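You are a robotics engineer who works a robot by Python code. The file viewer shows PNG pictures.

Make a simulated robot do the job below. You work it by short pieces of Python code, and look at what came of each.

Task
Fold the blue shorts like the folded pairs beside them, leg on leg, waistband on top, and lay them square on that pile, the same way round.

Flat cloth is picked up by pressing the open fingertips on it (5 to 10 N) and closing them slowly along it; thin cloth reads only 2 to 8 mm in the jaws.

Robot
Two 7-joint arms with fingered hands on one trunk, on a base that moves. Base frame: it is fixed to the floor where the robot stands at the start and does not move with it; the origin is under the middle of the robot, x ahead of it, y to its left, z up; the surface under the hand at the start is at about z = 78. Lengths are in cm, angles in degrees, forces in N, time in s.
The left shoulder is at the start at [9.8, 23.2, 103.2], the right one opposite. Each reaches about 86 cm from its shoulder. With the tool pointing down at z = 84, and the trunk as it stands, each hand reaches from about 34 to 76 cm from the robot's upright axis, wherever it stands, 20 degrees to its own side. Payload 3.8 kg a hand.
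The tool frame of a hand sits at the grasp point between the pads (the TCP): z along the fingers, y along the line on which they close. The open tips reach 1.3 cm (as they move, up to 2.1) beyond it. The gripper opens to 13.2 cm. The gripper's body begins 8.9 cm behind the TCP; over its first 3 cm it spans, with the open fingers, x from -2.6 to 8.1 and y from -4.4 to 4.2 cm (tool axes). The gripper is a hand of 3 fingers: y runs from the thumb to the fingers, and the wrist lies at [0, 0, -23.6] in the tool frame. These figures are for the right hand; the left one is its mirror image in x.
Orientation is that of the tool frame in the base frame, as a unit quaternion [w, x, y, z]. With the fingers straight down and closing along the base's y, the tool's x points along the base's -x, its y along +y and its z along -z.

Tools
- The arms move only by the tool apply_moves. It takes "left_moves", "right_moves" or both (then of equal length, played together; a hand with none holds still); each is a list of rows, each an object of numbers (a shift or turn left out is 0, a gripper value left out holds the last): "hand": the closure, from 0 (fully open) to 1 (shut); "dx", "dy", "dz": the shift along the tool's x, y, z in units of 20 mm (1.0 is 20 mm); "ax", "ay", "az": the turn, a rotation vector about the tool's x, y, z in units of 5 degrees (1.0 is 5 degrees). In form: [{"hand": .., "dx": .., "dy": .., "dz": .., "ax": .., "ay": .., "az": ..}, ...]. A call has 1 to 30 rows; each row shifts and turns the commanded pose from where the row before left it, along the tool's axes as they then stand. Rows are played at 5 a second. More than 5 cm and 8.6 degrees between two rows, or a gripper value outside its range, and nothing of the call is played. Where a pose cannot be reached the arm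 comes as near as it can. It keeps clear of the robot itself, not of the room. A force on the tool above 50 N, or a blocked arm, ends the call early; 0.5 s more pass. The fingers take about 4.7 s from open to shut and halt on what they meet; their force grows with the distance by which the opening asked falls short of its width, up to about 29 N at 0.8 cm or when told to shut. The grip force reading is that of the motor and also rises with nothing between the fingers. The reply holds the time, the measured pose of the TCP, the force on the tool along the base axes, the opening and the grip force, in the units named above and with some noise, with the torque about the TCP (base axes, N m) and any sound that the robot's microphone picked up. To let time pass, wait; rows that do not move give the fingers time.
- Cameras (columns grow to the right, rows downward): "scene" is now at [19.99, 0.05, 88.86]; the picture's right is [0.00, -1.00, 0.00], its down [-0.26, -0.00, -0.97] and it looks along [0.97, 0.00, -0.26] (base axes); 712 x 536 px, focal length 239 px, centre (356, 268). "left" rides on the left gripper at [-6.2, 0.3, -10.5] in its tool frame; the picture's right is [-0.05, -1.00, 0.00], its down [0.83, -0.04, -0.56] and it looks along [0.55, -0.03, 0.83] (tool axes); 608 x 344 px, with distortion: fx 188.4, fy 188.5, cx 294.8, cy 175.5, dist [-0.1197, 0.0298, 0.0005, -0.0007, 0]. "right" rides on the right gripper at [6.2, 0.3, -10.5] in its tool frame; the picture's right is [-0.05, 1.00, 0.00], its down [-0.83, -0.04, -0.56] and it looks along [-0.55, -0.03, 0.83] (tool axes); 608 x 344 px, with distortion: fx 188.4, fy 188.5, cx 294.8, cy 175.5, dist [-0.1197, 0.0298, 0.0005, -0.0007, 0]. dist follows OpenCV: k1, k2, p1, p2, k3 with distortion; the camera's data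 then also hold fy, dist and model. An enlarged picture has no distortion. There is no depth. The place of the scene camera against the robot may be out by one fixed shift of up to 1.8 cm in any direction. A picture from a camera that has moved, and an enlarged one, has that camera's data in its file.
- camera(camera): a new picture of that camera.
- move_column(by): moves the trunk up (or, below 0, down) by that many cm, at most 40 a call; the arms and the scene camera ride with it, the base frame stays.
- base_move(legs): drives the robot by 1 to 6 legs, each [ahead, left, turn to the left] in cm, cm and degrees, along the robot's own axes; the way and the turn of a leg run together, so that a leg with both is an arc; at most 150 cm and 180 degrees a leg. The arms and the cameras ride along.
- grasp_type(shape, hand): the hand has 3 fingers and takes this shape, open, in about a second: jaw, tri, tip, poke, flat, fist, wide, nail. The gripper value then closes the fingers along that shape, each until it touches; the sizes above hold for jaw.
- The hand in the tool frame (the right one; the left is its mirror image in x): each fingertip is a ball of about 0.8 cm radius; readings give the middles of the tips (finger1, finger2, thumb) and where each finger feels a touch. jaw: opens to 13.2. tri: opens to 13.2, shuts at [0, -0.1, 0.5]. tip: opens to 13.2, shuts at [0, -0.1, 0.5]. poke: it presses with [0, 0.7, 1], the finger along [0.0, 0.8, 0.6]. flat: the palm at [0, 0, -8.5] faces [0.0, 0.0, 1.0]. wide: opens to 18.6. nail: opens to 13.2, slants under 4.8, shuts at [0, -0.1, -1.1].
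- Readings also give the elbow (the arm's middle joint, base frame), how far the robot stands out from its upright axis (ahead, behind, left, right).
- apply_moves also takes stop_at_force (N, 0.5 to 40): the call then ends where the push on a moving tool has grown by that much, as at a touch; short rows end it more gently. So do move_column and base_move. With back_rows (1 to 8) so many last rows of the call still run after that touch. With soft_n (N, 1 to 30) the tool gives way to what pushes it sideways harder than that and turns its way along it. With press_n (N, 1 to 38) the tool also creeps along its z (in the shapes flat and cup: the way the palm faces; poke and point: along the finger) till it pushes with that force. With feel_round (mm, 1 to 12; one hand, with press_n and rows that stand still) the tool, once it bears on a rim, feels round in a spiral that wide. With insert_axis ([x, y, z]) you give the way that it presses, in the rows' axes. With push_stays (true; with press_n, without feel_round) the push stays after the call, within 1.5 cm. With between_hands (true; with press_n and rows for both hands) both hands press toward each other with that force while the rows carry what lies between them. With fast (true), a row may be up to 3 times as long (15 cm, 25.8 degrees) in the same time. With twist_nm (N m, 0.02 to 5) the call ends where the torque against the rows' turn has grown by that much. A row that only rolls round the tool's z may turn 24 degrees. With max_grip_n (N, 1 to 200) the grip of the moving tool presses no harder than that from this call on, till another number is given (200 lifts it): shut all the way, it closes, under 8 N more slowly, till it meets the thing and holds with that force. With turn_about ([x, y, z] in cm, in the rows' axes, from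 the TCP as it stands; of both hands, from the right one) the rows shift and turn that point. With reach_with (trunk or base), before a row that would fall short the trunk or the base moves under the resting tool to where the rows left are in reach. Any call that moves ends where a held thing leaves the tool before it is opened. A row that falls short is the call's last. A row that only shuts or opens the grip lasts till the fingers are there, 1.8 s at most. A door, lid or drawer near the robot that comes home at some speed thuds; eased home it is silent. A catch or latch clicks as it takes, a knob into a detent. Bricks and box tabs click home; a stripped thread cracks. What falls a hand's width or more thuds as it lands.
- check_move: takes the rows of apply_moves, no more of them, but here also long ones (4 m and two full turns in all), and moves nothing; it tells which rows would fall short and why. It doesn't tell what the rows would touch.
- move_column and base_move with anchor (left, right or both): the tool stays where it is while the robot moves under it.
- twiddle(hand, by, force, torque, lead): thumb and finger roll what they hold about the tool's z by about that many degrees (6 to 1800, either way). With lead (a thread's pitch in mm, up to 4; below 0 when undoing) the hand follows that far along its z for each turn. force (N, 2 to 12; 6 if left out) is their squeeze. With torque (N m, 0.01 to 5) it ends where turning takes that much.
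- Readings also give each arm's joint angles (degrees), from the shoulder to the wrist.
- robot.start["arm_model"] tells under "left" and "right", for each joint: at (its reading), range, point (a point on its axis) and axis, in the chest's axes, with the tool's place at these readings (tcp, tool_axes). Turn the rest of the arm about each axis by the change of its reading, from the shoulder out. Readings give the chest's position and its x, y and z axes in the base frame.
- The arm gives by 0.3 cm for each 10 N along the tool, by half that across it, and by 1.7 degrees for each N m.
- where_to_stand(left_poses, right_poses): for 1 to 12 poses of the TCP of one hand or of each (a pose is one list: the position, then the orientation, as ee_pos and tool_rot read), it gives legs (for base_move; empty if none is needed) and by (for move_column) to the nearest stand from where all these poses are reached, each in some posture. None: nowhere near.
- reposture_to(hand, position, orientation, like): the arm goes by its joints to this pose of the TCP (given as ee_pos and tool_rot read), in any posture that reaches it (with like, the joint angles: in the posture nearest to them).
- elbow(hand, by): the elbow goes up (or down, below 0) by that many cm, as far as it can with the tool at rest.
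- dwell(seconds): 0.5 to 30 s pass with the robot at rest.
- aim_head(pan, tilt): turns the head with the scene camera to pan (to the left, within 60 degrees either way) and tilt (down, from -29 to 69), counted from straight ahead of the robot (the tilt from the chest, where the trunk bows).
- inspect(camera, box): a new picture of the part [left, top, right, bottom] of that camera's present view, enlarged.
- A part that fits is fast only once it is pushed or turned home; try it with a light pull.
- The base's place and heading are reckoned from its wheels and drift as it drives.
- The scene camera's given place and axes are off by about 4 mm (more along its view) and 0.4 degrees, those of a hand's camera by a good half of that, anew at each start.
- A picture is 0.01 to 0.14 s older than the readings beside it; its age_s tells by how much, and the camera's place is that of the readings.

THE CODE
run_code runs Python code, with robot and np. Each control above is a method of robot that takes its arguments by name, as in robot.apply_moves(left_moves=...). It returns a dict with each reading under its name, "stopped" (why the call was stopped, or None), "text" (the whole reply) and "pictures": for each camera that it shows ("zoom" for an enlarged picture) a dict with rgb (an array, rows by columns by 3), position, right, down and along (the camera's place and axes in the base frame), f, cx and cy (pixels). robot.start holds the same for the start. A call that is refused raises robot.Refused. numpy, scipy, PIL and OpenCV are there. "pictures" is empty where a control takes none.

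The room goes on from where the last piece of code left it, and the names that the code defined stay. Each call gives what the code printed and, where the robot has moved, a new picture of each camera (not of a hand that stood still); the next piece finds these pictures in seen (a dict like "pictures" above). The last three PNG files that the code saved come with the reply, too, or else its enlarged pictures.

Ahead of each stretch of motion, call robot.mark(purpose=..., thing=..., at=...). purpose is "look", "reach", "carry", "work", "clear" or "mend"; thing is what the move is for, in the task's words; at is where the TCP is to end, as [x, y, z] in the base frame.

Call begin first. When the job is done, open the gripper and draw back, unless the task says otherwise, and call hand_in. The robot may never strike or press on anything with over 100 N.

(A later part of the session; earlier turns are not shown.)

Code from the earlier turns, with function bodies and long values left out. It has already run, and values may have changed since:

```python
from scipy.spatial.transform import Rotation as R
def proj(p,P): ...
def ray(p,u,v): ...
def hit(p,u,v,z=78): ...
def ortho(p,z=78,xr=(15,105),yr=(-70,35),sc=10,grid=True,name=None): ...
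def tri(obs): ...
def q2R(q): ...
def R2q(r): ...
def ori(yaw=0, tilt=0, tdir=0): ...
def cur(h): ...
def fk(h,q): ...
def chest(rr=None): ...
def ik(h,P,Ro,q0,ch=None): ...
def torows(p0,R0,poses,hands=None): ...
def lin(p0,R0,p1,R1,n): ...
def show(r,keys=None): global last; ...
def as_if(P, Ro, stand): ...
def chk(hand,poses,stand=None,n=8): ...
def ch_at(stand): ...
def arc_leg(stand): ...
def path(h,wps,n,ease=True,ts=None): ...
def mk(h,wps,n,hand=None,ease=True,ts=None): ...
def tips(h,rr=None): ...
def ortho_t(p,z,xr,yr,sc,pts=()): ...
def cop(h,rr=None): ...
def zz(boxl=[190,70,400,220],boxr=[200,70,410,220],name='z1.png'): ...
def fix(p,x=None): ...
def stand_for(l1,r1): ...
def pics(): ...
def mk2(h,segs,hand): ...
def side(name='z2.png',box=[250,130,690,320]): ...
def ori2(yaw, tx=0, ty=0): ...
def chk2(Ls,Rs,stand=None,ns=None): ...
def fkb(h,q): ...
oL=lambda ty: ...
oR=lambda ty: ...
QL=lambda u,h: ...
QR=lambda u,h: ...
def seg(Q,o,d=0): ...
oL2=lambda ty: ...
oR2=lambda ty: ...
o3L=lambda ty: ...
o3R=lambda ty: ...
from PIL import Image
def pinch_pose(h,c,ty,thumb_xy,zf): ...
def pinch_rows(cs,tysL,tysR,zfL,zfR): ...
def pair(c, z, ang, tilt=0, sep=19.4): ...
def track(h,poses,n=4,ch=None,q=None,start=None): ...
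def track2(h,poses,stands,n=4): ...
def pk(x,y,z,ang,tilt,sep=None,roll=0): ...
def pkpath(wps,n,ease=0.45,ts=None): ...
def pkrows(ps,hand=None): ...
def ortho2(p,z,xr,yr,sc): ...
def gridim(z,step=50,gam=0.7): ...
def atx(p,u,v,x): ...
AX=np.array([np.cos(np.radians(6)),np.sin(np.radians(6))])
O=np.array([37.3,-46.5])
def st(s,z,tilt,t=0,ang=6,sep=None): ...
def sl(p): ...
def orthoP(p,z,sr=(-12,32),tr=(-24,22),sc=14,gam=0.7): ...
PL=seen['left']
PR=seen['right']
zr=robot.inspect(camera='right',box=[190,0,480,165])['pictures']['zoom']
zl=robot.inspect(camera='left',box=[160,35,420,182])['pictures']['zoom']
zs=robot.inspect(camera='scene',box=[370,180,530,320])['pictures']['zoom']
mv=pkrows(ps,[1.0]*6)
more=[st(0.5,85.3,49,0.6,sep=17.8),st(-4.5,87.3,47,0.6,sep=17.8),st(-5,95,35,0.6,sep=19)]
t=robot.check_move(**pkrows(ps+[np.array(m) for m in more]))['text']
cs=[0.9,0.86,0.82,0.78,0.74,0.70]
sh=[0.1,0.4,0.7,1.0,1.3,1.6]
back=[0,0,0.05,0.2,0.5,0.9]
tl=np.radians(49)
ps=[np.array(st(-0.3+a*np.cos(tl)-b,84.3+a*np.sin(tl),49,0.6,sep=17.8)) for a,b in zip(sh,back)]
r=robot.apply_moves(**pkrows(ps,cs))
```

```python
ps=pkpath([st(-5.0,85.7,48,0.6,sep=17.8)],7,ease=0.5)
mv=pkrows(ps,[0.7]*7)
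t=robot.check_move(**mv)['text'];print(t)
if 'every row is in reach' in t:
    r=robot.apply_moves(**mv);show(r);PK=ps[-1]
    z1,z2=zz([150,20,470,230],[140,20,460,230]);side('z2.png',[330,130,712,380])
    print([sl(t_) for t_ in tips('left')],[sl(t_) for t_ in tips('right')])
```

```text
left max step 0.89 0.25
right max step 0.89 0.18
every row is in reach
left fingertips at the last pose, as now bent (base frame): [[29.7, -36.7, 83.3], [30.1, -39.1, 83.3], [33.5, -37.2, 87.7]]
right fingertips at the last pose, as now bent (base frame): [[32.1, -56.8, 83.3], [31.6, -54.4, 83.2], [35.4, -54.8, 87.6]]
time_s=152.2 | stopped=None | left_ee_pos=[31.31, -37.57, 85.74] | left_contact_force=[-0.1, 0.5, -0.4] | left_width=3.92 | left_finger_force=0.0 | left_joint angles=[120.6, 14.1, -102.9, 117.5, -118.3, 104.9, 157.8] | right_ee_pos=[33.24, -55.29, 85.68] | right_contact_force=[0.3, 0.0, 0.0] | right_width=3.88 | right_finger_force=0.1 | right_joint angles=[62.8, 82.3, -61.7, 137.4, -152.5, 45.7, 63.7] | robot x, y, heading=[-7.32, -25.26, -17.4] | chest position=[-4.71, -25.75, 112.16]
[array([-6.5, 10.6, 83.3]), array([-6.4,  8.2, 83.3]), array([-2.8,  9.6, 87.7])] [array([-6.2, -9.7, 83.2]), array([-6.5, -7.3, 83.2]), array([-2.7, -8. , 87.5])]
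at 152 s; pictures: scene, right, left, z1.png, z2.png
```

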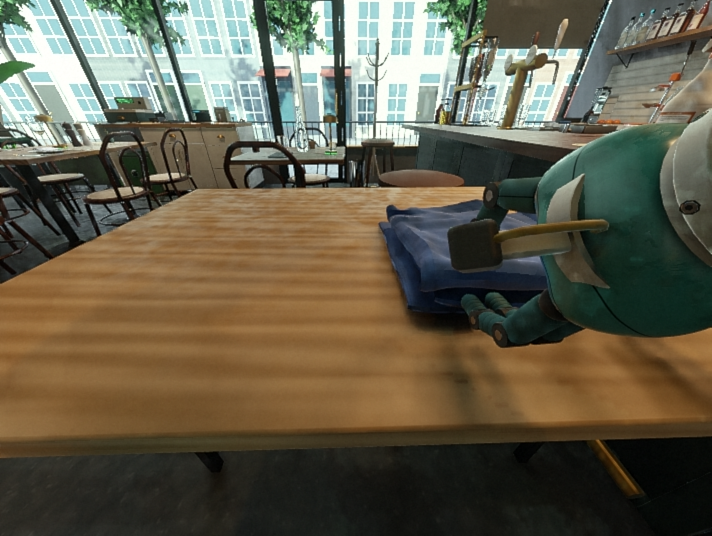

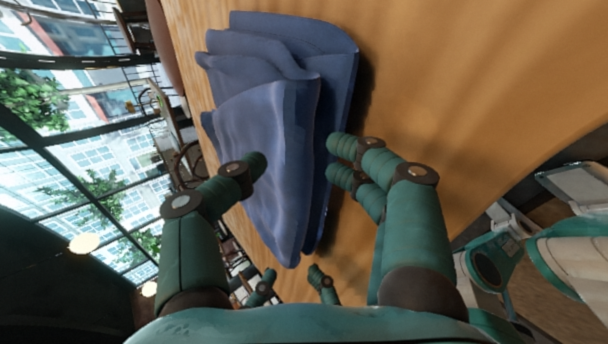

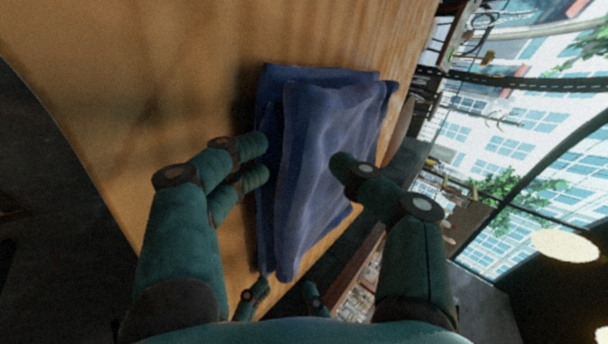

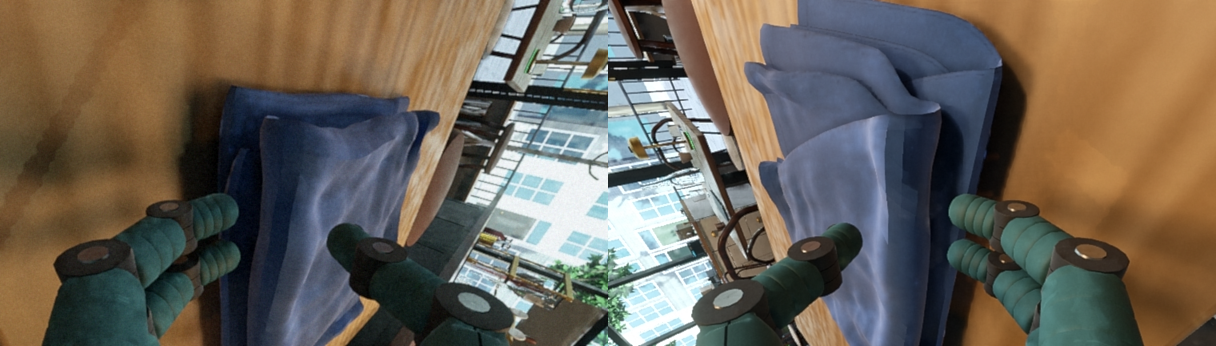

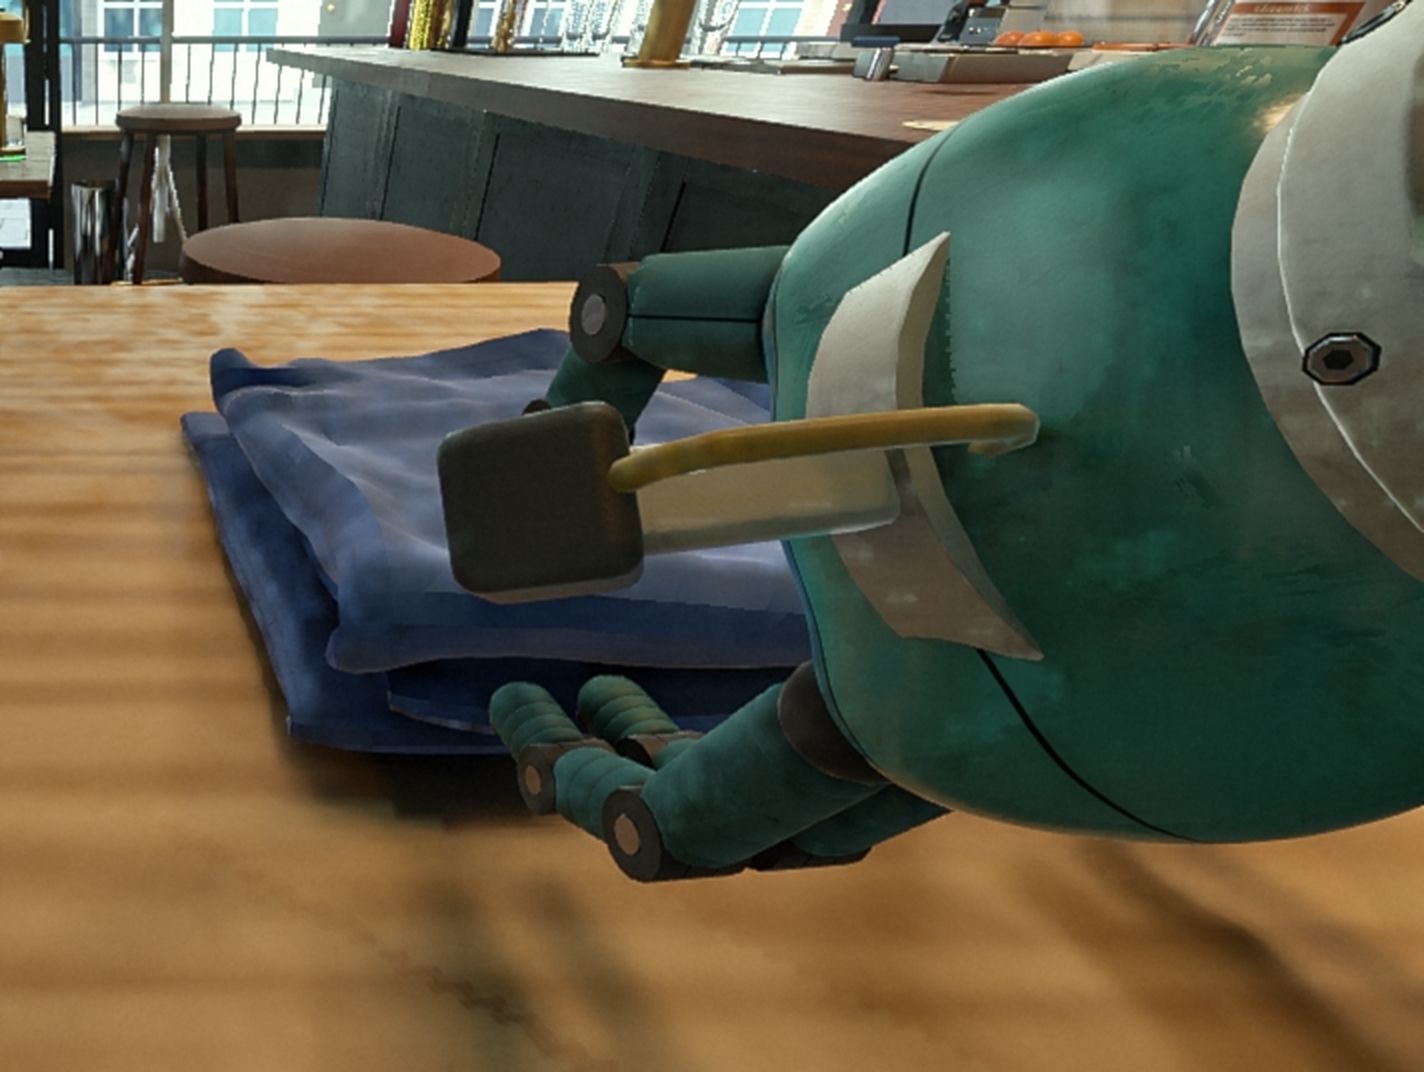

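```python
robot.mark(purpose="clear",thing="hands clear of the pile",at=[41.0,-57.5,103.0])
ps=pkpath([st(-5.0,90.5,43,0.6,sep=18.5),st(2.5,103,20,0.6,sep=24)],15,ease=0.6)
cs=[0.7]*4+list(np.linspace(0.66,0.3,11))
mv=pkrows(ps,cs)
t=robot.check_move(**mv)['text'];print(t)
if 'every row is in reach' in t:
    r=robot.apply_moves(**mv);show(r);PK=ps[-1]
    P=pics()
    Image.fromarray(np.hstack([orthoP(P['left'],82.5,gam=.7),orthoP(P['right'],82.5)])).save('a.png')
    side('z2.png',[360,170,700,340])
```

```text
left max step 1.75 2.64
right max step 1.75 2.64
every row is in reach
left fingertips at the last pose, as now bent (base frame): [[35.9, -32.8, 101.5], [36.3, -35.2, 101.5], [41.3, -33.3, 103.6]]
right fingertips at the last pose, as now bent (base frame): [[38.9, -59.2, 101.5], [38.4, -56.8, 101.6], [43.8, -57.0, 103.6]]
time_s=155.7 | stopped=None | left_ee_pos=[38.42, -33.69, 102.95] | left_contact_force=[0.0, 0.2, -0.6] | left_width=8.96 | left_finger_force=0.0 | left_joint angles=[127.4, 49.5, -79.1, 112.5, -87.1, 94.1, 115.7] | right_ee_pos=[40.96, -57.59, 102.96] | right_contact_force=[-0.1, -0.1, 0.1] | right_width=9.06 | right_finger_force=0.0 | right_joint angles=[104.4, 70.4, -60.9, 100.9, -83.9, 81.2, 26.6] | robot x, y, heading=[-7.32, -25.26, -17.4] | chest position=[-4.76, -25.73, 112.26]
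at 156 s; pictures: scene, right, left, a.png, z2.png
```

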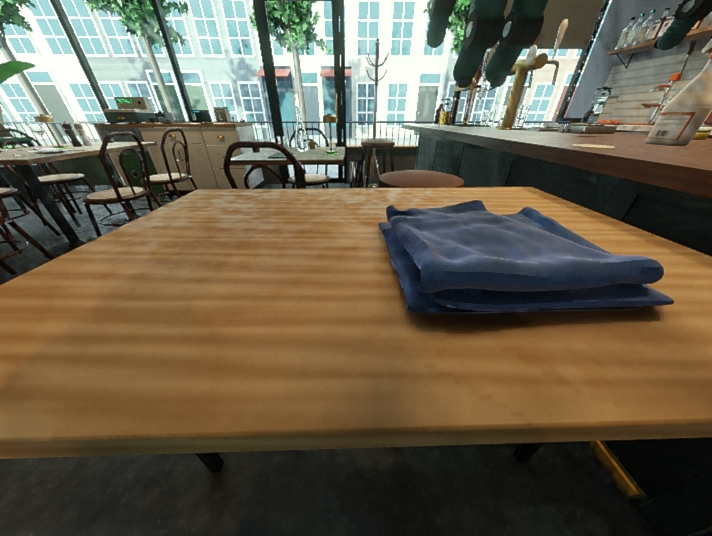

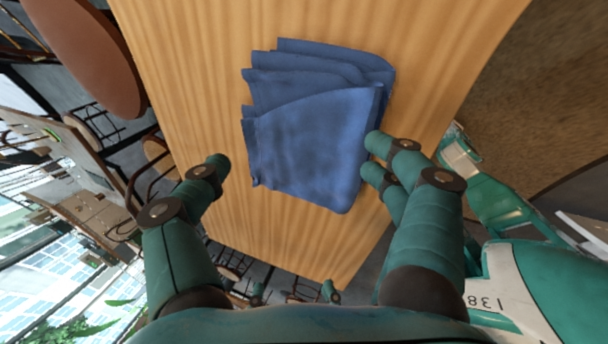

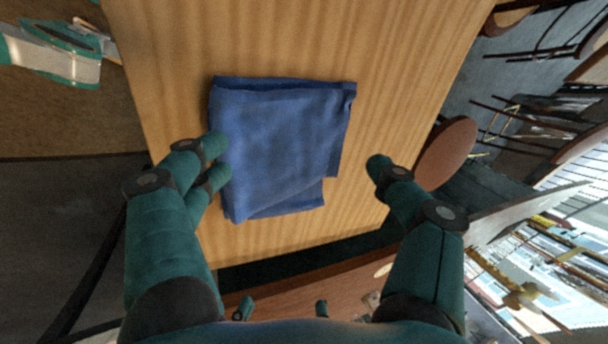

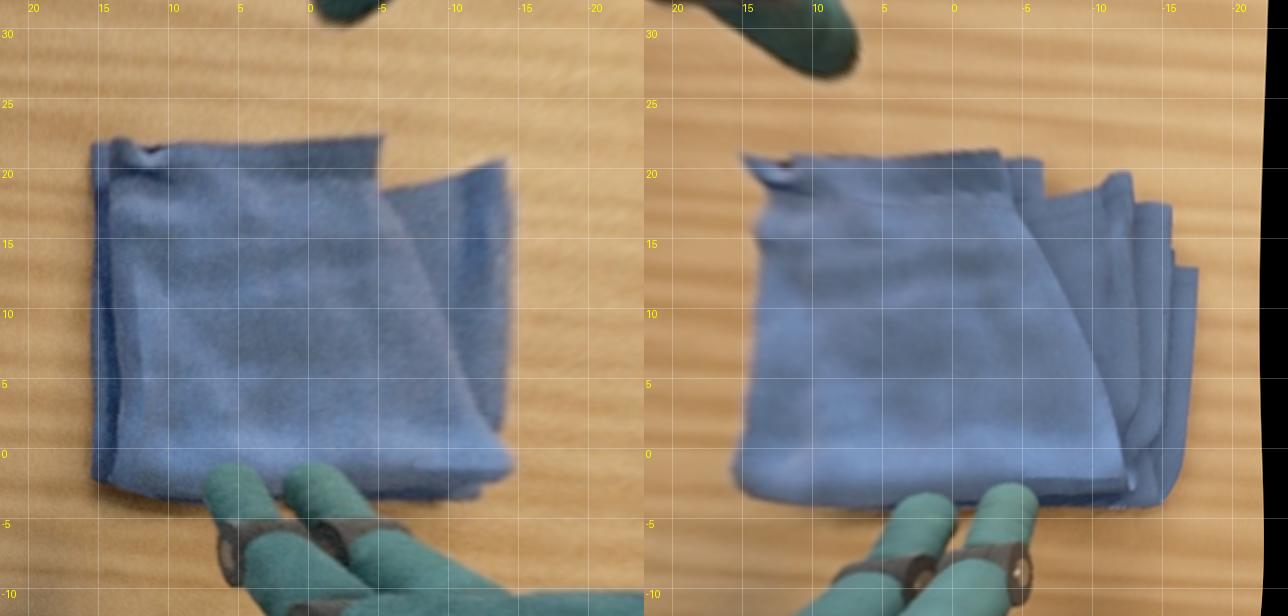

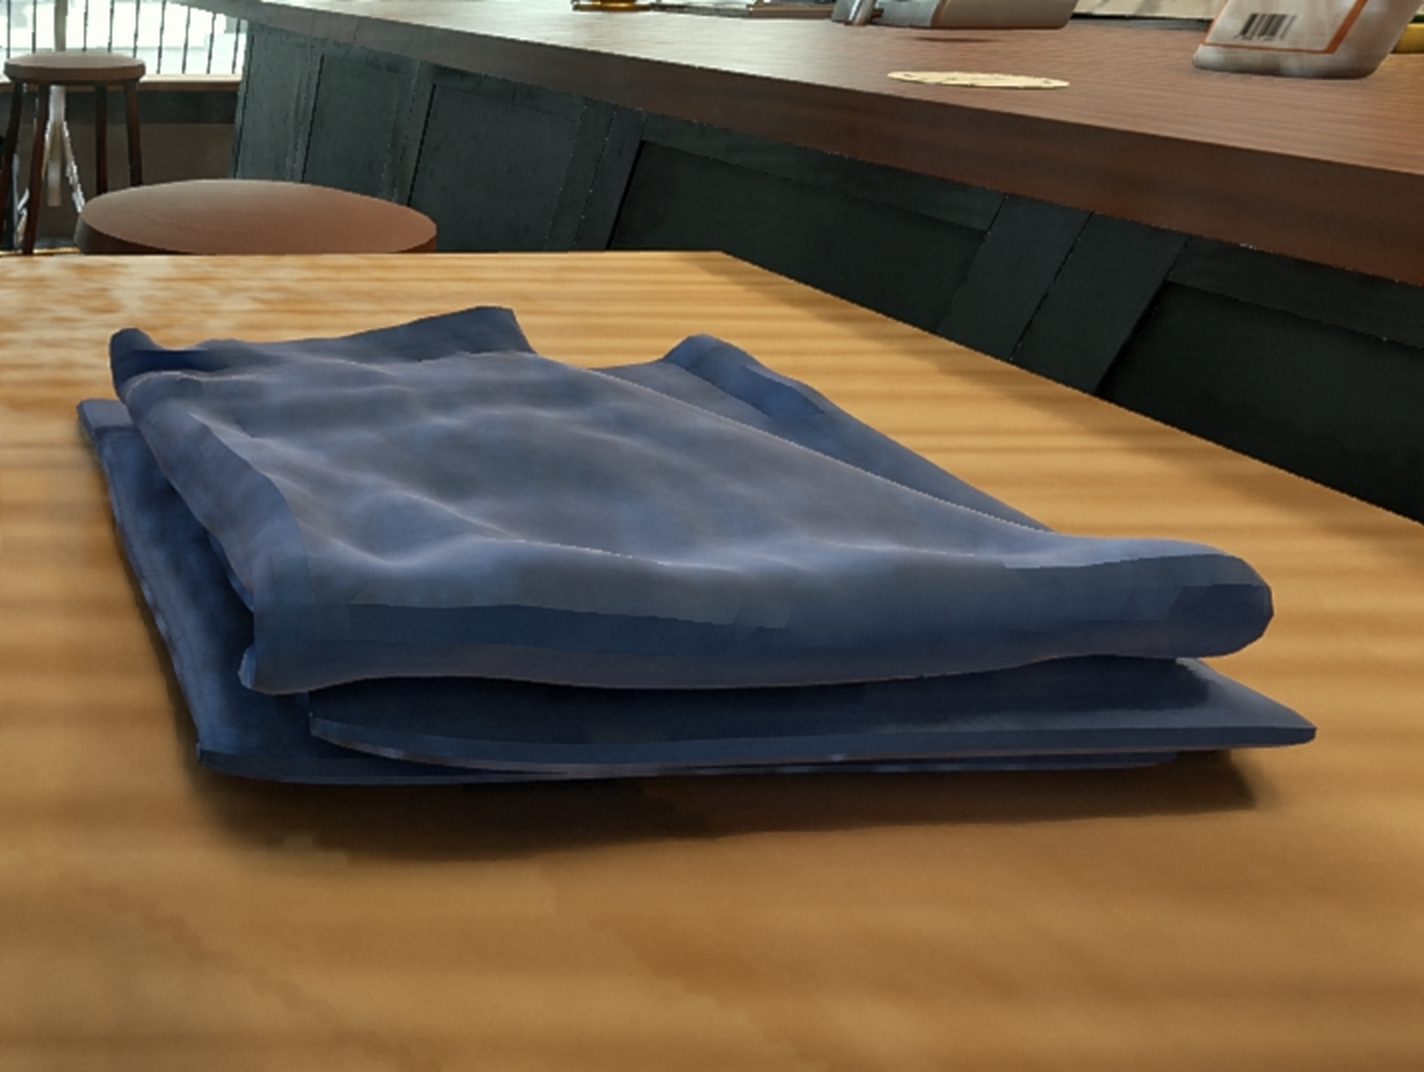

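```python
zl=robot.inspect(camera='left',box=[150,55,420,235])['pictures']['zoom']
zr=robot.inspect(camera='right',box=[180,25,460,225])['pictures']['zoom']
zl2=robot.inspect(camera='left',box=[270,62,380,124])['pictures']['zoom']
zr2=robot.inspect(camera='right',box=[225,30,410,135])['pictures']['zoom']
Image.fromarray(np.hstack([np.array(gridim(zl,gam=.7)),np.array(gridim(zr,gam=.75))])).save('a.png')
Image.fromarray(np.hstack([np.array(gridim(zl2,gam=.7)),np.array(gridim(zr2,gam=.75))])).save('b.png')
zs=robot.inspect(camera='scene',box=[370,180,690,330])['pictures']['zoom'];Zs=fix(zs)
gridim(zs,gam=.7).save('c.png')
```

```text
at 156 s; pictures: a.png, b.png, c.png
```

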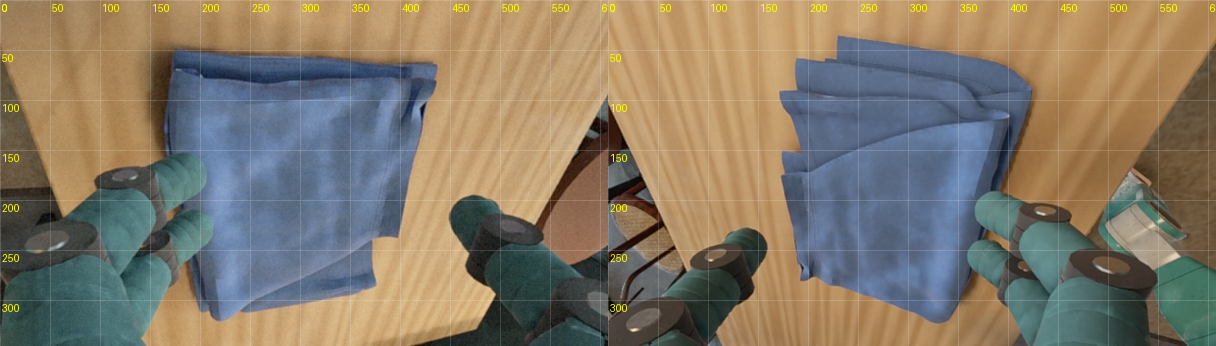

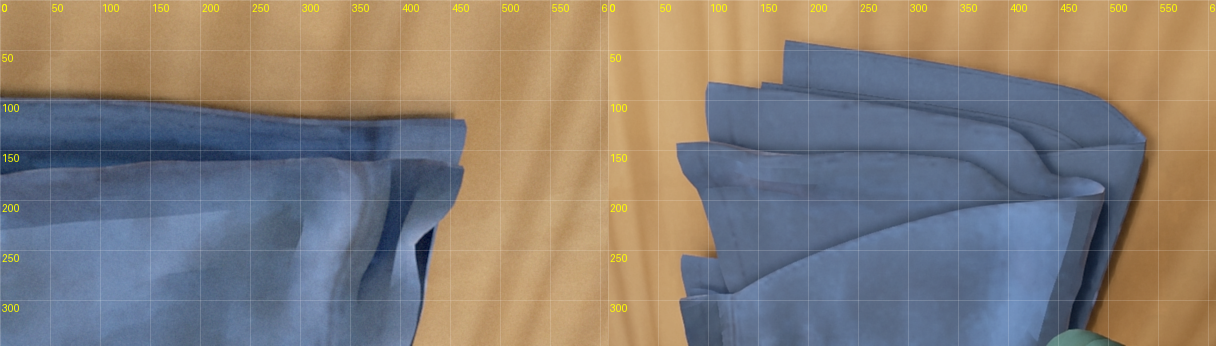

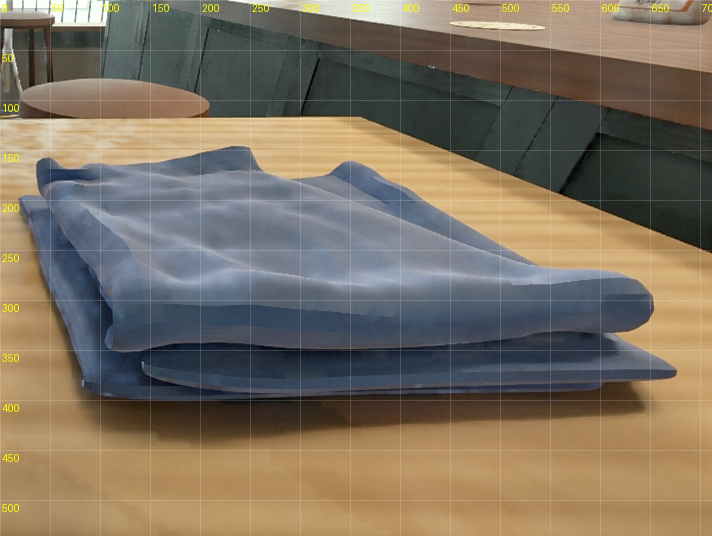

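```python
pts={}
for name,obs in [('my waist outer',[(Zs,248,148),(zl,398,237),(zr,173,175)]),('my waist centre',[(Zs,45,158),(zl2,463,168),(zr,193,281)]),
 ('my hem2 outer',[(Zs,355,162),(zr2,69,144),(zl,376,287)]),('my fold left',[(Zs,107,342),(zl,175,70)]),('my fold right',[(Zs,654,305),(zr2,496,188)]),
 ('pile near-right',[(Zs,677,372),(zr2,538,142)]),('pile lower near-left',[(Zs,84,384),(zl,174,50)]),('pile lower far-left',[(Zs,20,198),(zl2,465,120)])]:
    X,res=tri(obs);pts[name]=X;print(name,X,res,'s,t,z',sl(X))
def ats(p,u,v,s):
    d=ray(p,u,v);o=np.array(p['position']);k=(s-(o[:2]-O)@AX)/(d[:2]@AX);return sl(o+d*k)
print('roll top',[ats(Zs,u,v,-0.5) for u,v in [(170,283),(260,272),(400,285),(520,272),(620,272)]])
print('roll bottom',[ats(Zs,u,v,-2) for u,v in [(170,346),(400,348),(580,332)]])
print('my hem1 outer',sl(hit(zr2,101,83,81)),'inner waist outer',sl(hit(zr2,74,255,82)),'pile hems',sl(hit(zr2,154,83,80.4)),sl(hit(zr2,178,41,79.85)))
```

```text
my waist outer [ 58.17 -48.28  84.26] [0.01, 0.5, 0.51] s,t,z [20.6 -4.  84.3]
my waist centre [ 56.05 -30.53  83.91] [0.49, 0.76, 0.46] s,t,z [20.3 13.9 83.9]
my hem2 outer [ 58.05 -57.3   83.49] [0.2, 0.45, 0.62] s,t,z [ 19.5 -12.9  83.5]
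my fold left [ 33.53 -32.79  81.46] [0.11, 0.11] s,t,z [-2.3 14.  81.5]
my fold right [ 35.74 -59.71  83.24] [0.07, 0.07] s,t,z [ -2.9 -13.   83.2]
pile near-right [ 34.42 -61.37  80.2 ] [0.02, 0.02] s,t,z [ -4.4 -14.5  80.2]
pile lower near-left [ 33.49 -31.83  78.7 ] [0.03, 0.03] s,t,z [-2.3 15.  78.7]
pile lower far-left [ 60.73 -29.13  78.29] [0.21, 0.21] s,t,z [25.1 14.8 78.3]
roll top [array([-0.5, 10.7, 83.7]), array([-0.5,  6.2, 84.2]), array([-0.5, -1.6, 83.3]), array([-0.5, -7.9, 83.9]), array([ -0.5, -13.5,  83.8])]
roll bottom [array([-2. , 10.7, 80.9]), array([-2. , -1.8, 80.3]), array([ -2. , -11.4,  81. ])]
my hem1 outer [ 18.1 -15.5  81. ] inner waist outer [20.8 -6.1 82. ] pile hems [ 15.2 -15.6  80.4] [ 14.  -17.4  79.8]
at 156 s; pictures: none, as the robot has not moved
```

```python
(pl,RL),(pr,RR)=cur('left'),cur('right')
cs=list(np.linspace(0.26,0,8))+[0,0]
L=mk('left',[((33,-20,106),R.from_euler('z',-20,degrees=True)*RL)],10,cs)
Rr=mk('right',[((31,-58,106),RR)],10,cs)
t=robot.check_move(left_moves=L,right_moves=Rr)['text'];print(t)
if 'every row is in reach' in t:
    robot.mark(purpose="clear",thing="hands open and back from the pile",at=[31,-58,106])
    r=robot.apply_moves(left_moves=L,right_moves=Rr);show(r);print(r['left_elbow'],r['right_elbow'])
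    P=pics()
    Image.fromarray(np.hstack([orthoP(P['left'],82.5,gam=.7),orthoP(P['right'],82.5)])).save('a.png')
    side('z2.png',[360,170,700,340])
```

```text
every row is in reach
left fingertips at the last pose, as now bent (base frame): [[28.6, -17.9, 103.5], [28.0, -20.2, 103.6], [38.2, -21.1, 107.6]]
right fingertips at the last pose, as now bent (base frame): [[26.7, -60.0, 103.5], [26.1, -57.7, 103.7], [36.3, -57.0, 107.6]]
time_s=158.2 | stopped=None | left_ee_pos=[33.02, -19.97, 105.93] | left_contact_force=[-0.2, 0.4, -0.4] | left_width=13.16 | left_finger_force=0.0 | left_joint angles=[127.4, 80.2, -68.9, 140.4, -76.5, 90.7, 95.6] | right_ee_pos=[31.04, -57.95, 106.0] | right_contact_force=[0.2, -0.1, 0.1] | right_width=13.05 | right_finger_force=0.1 | right_joint angles=[105.1, 86.1, -56.2, 119.8, -75.4, 82.1, 32.6] | robot x, y, heading=[-7.33, -25.26, -17.4] | chest position=[-4.69, -25.73, 112.05]
[31.6, 11.2, 126.59] [0.8, -79.8, 120.9]
at 158 s; pictures: scene, right, left, a.png, z2.png
```

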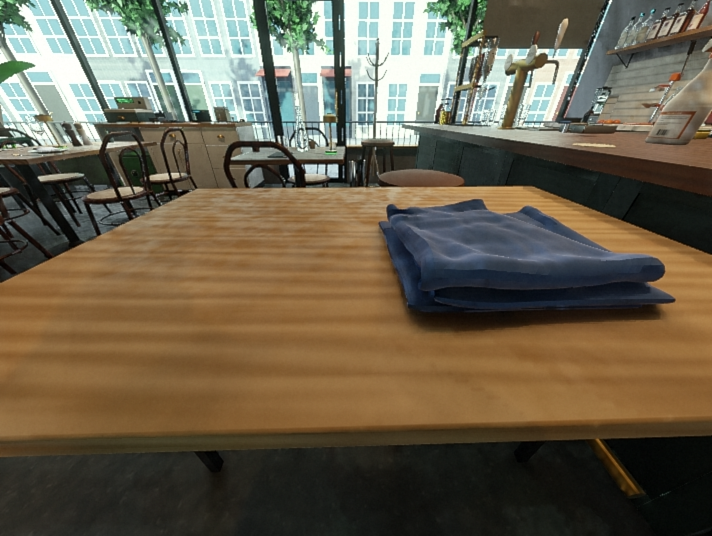

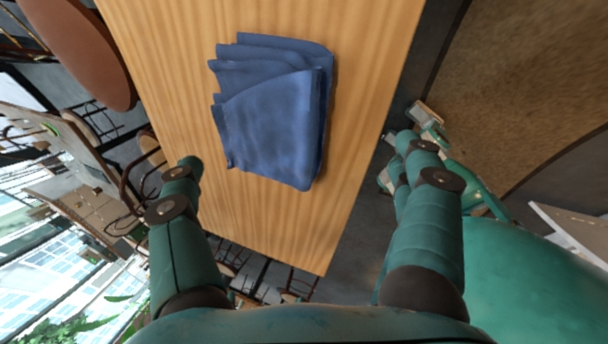

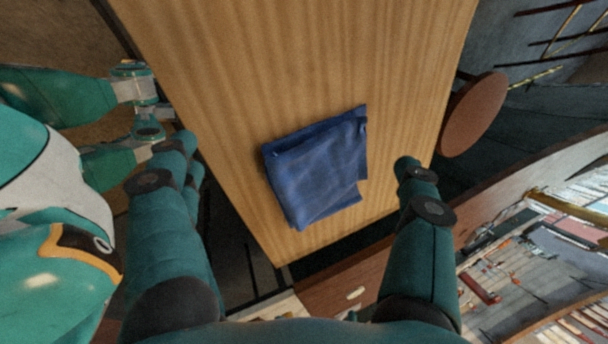

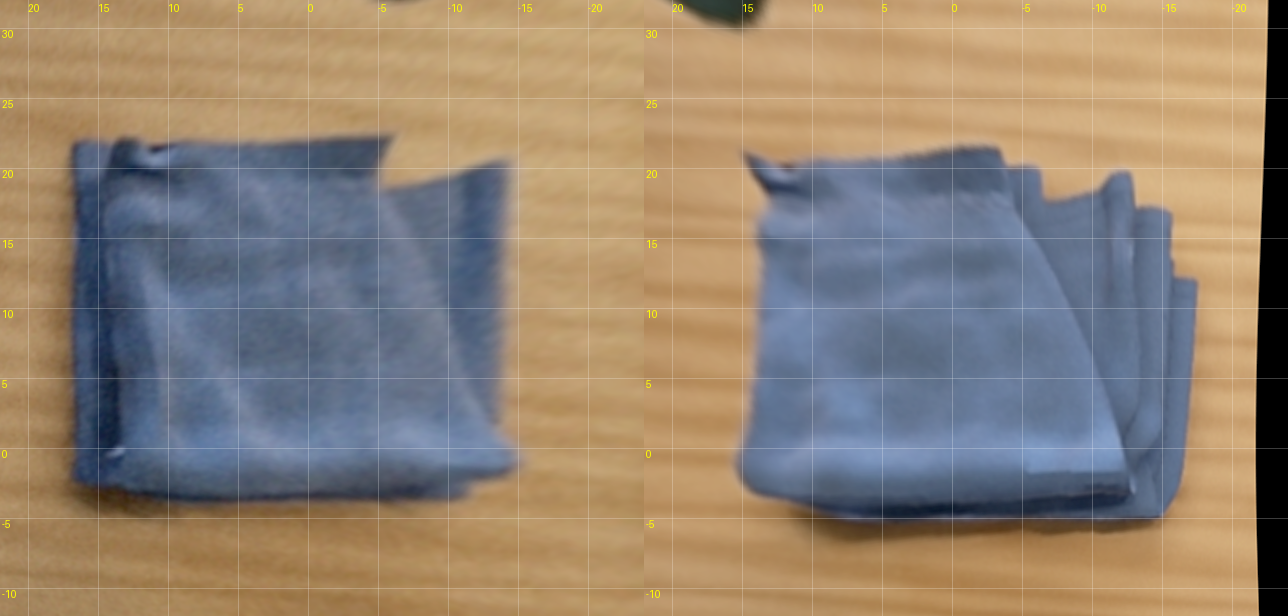

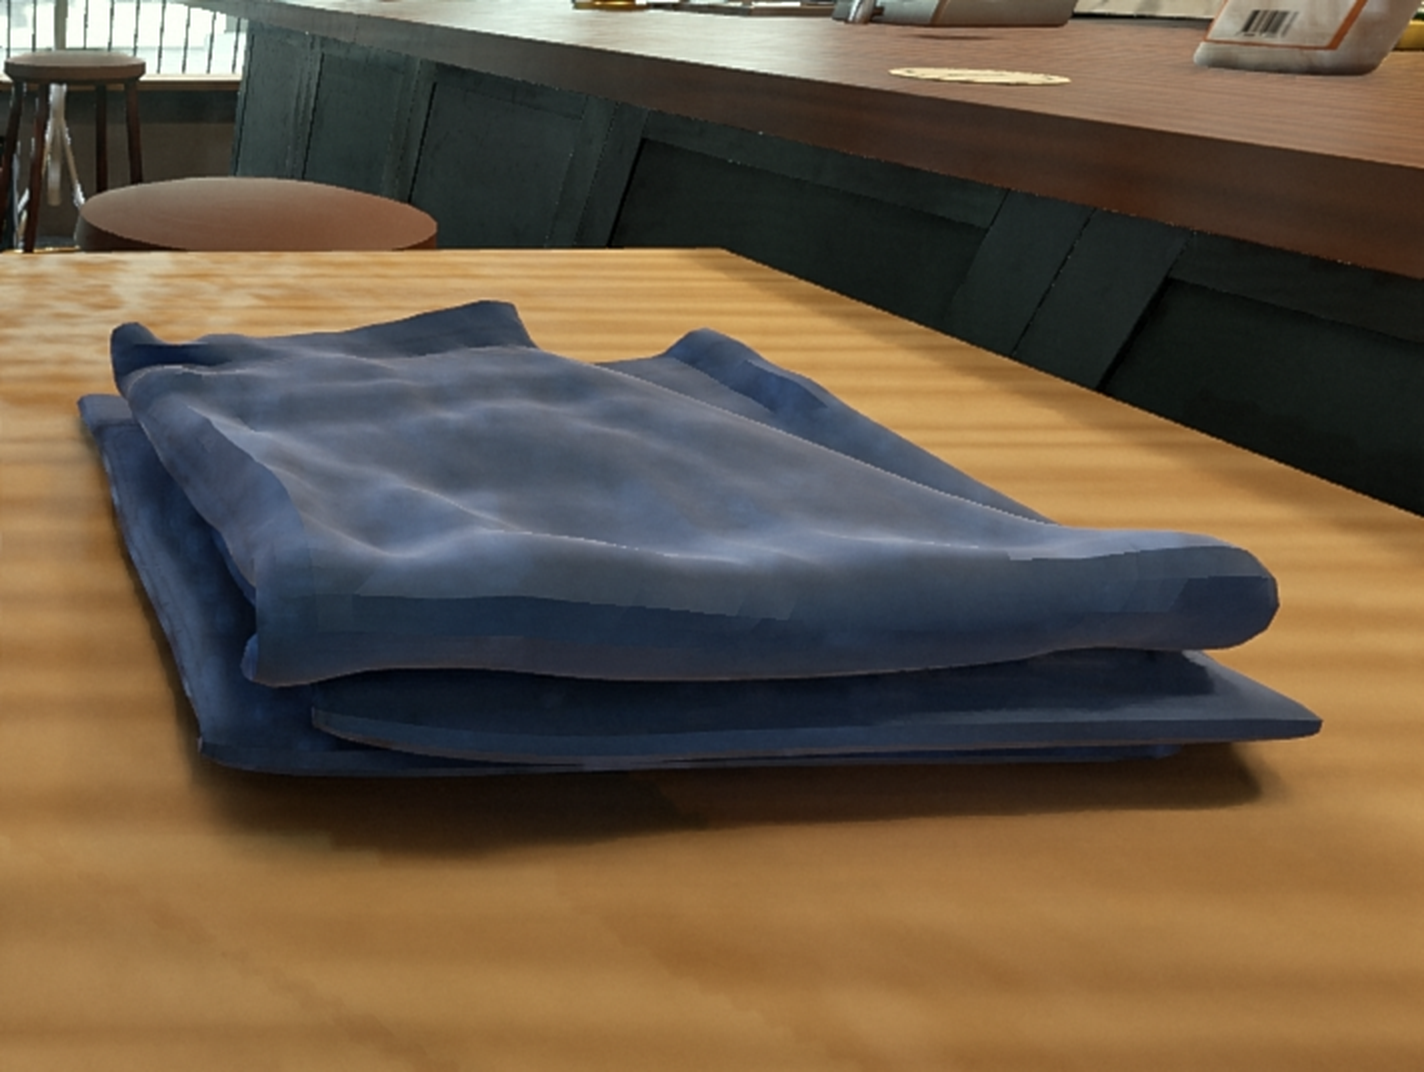

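Request:
hand_in()

```text
Handed in.
```

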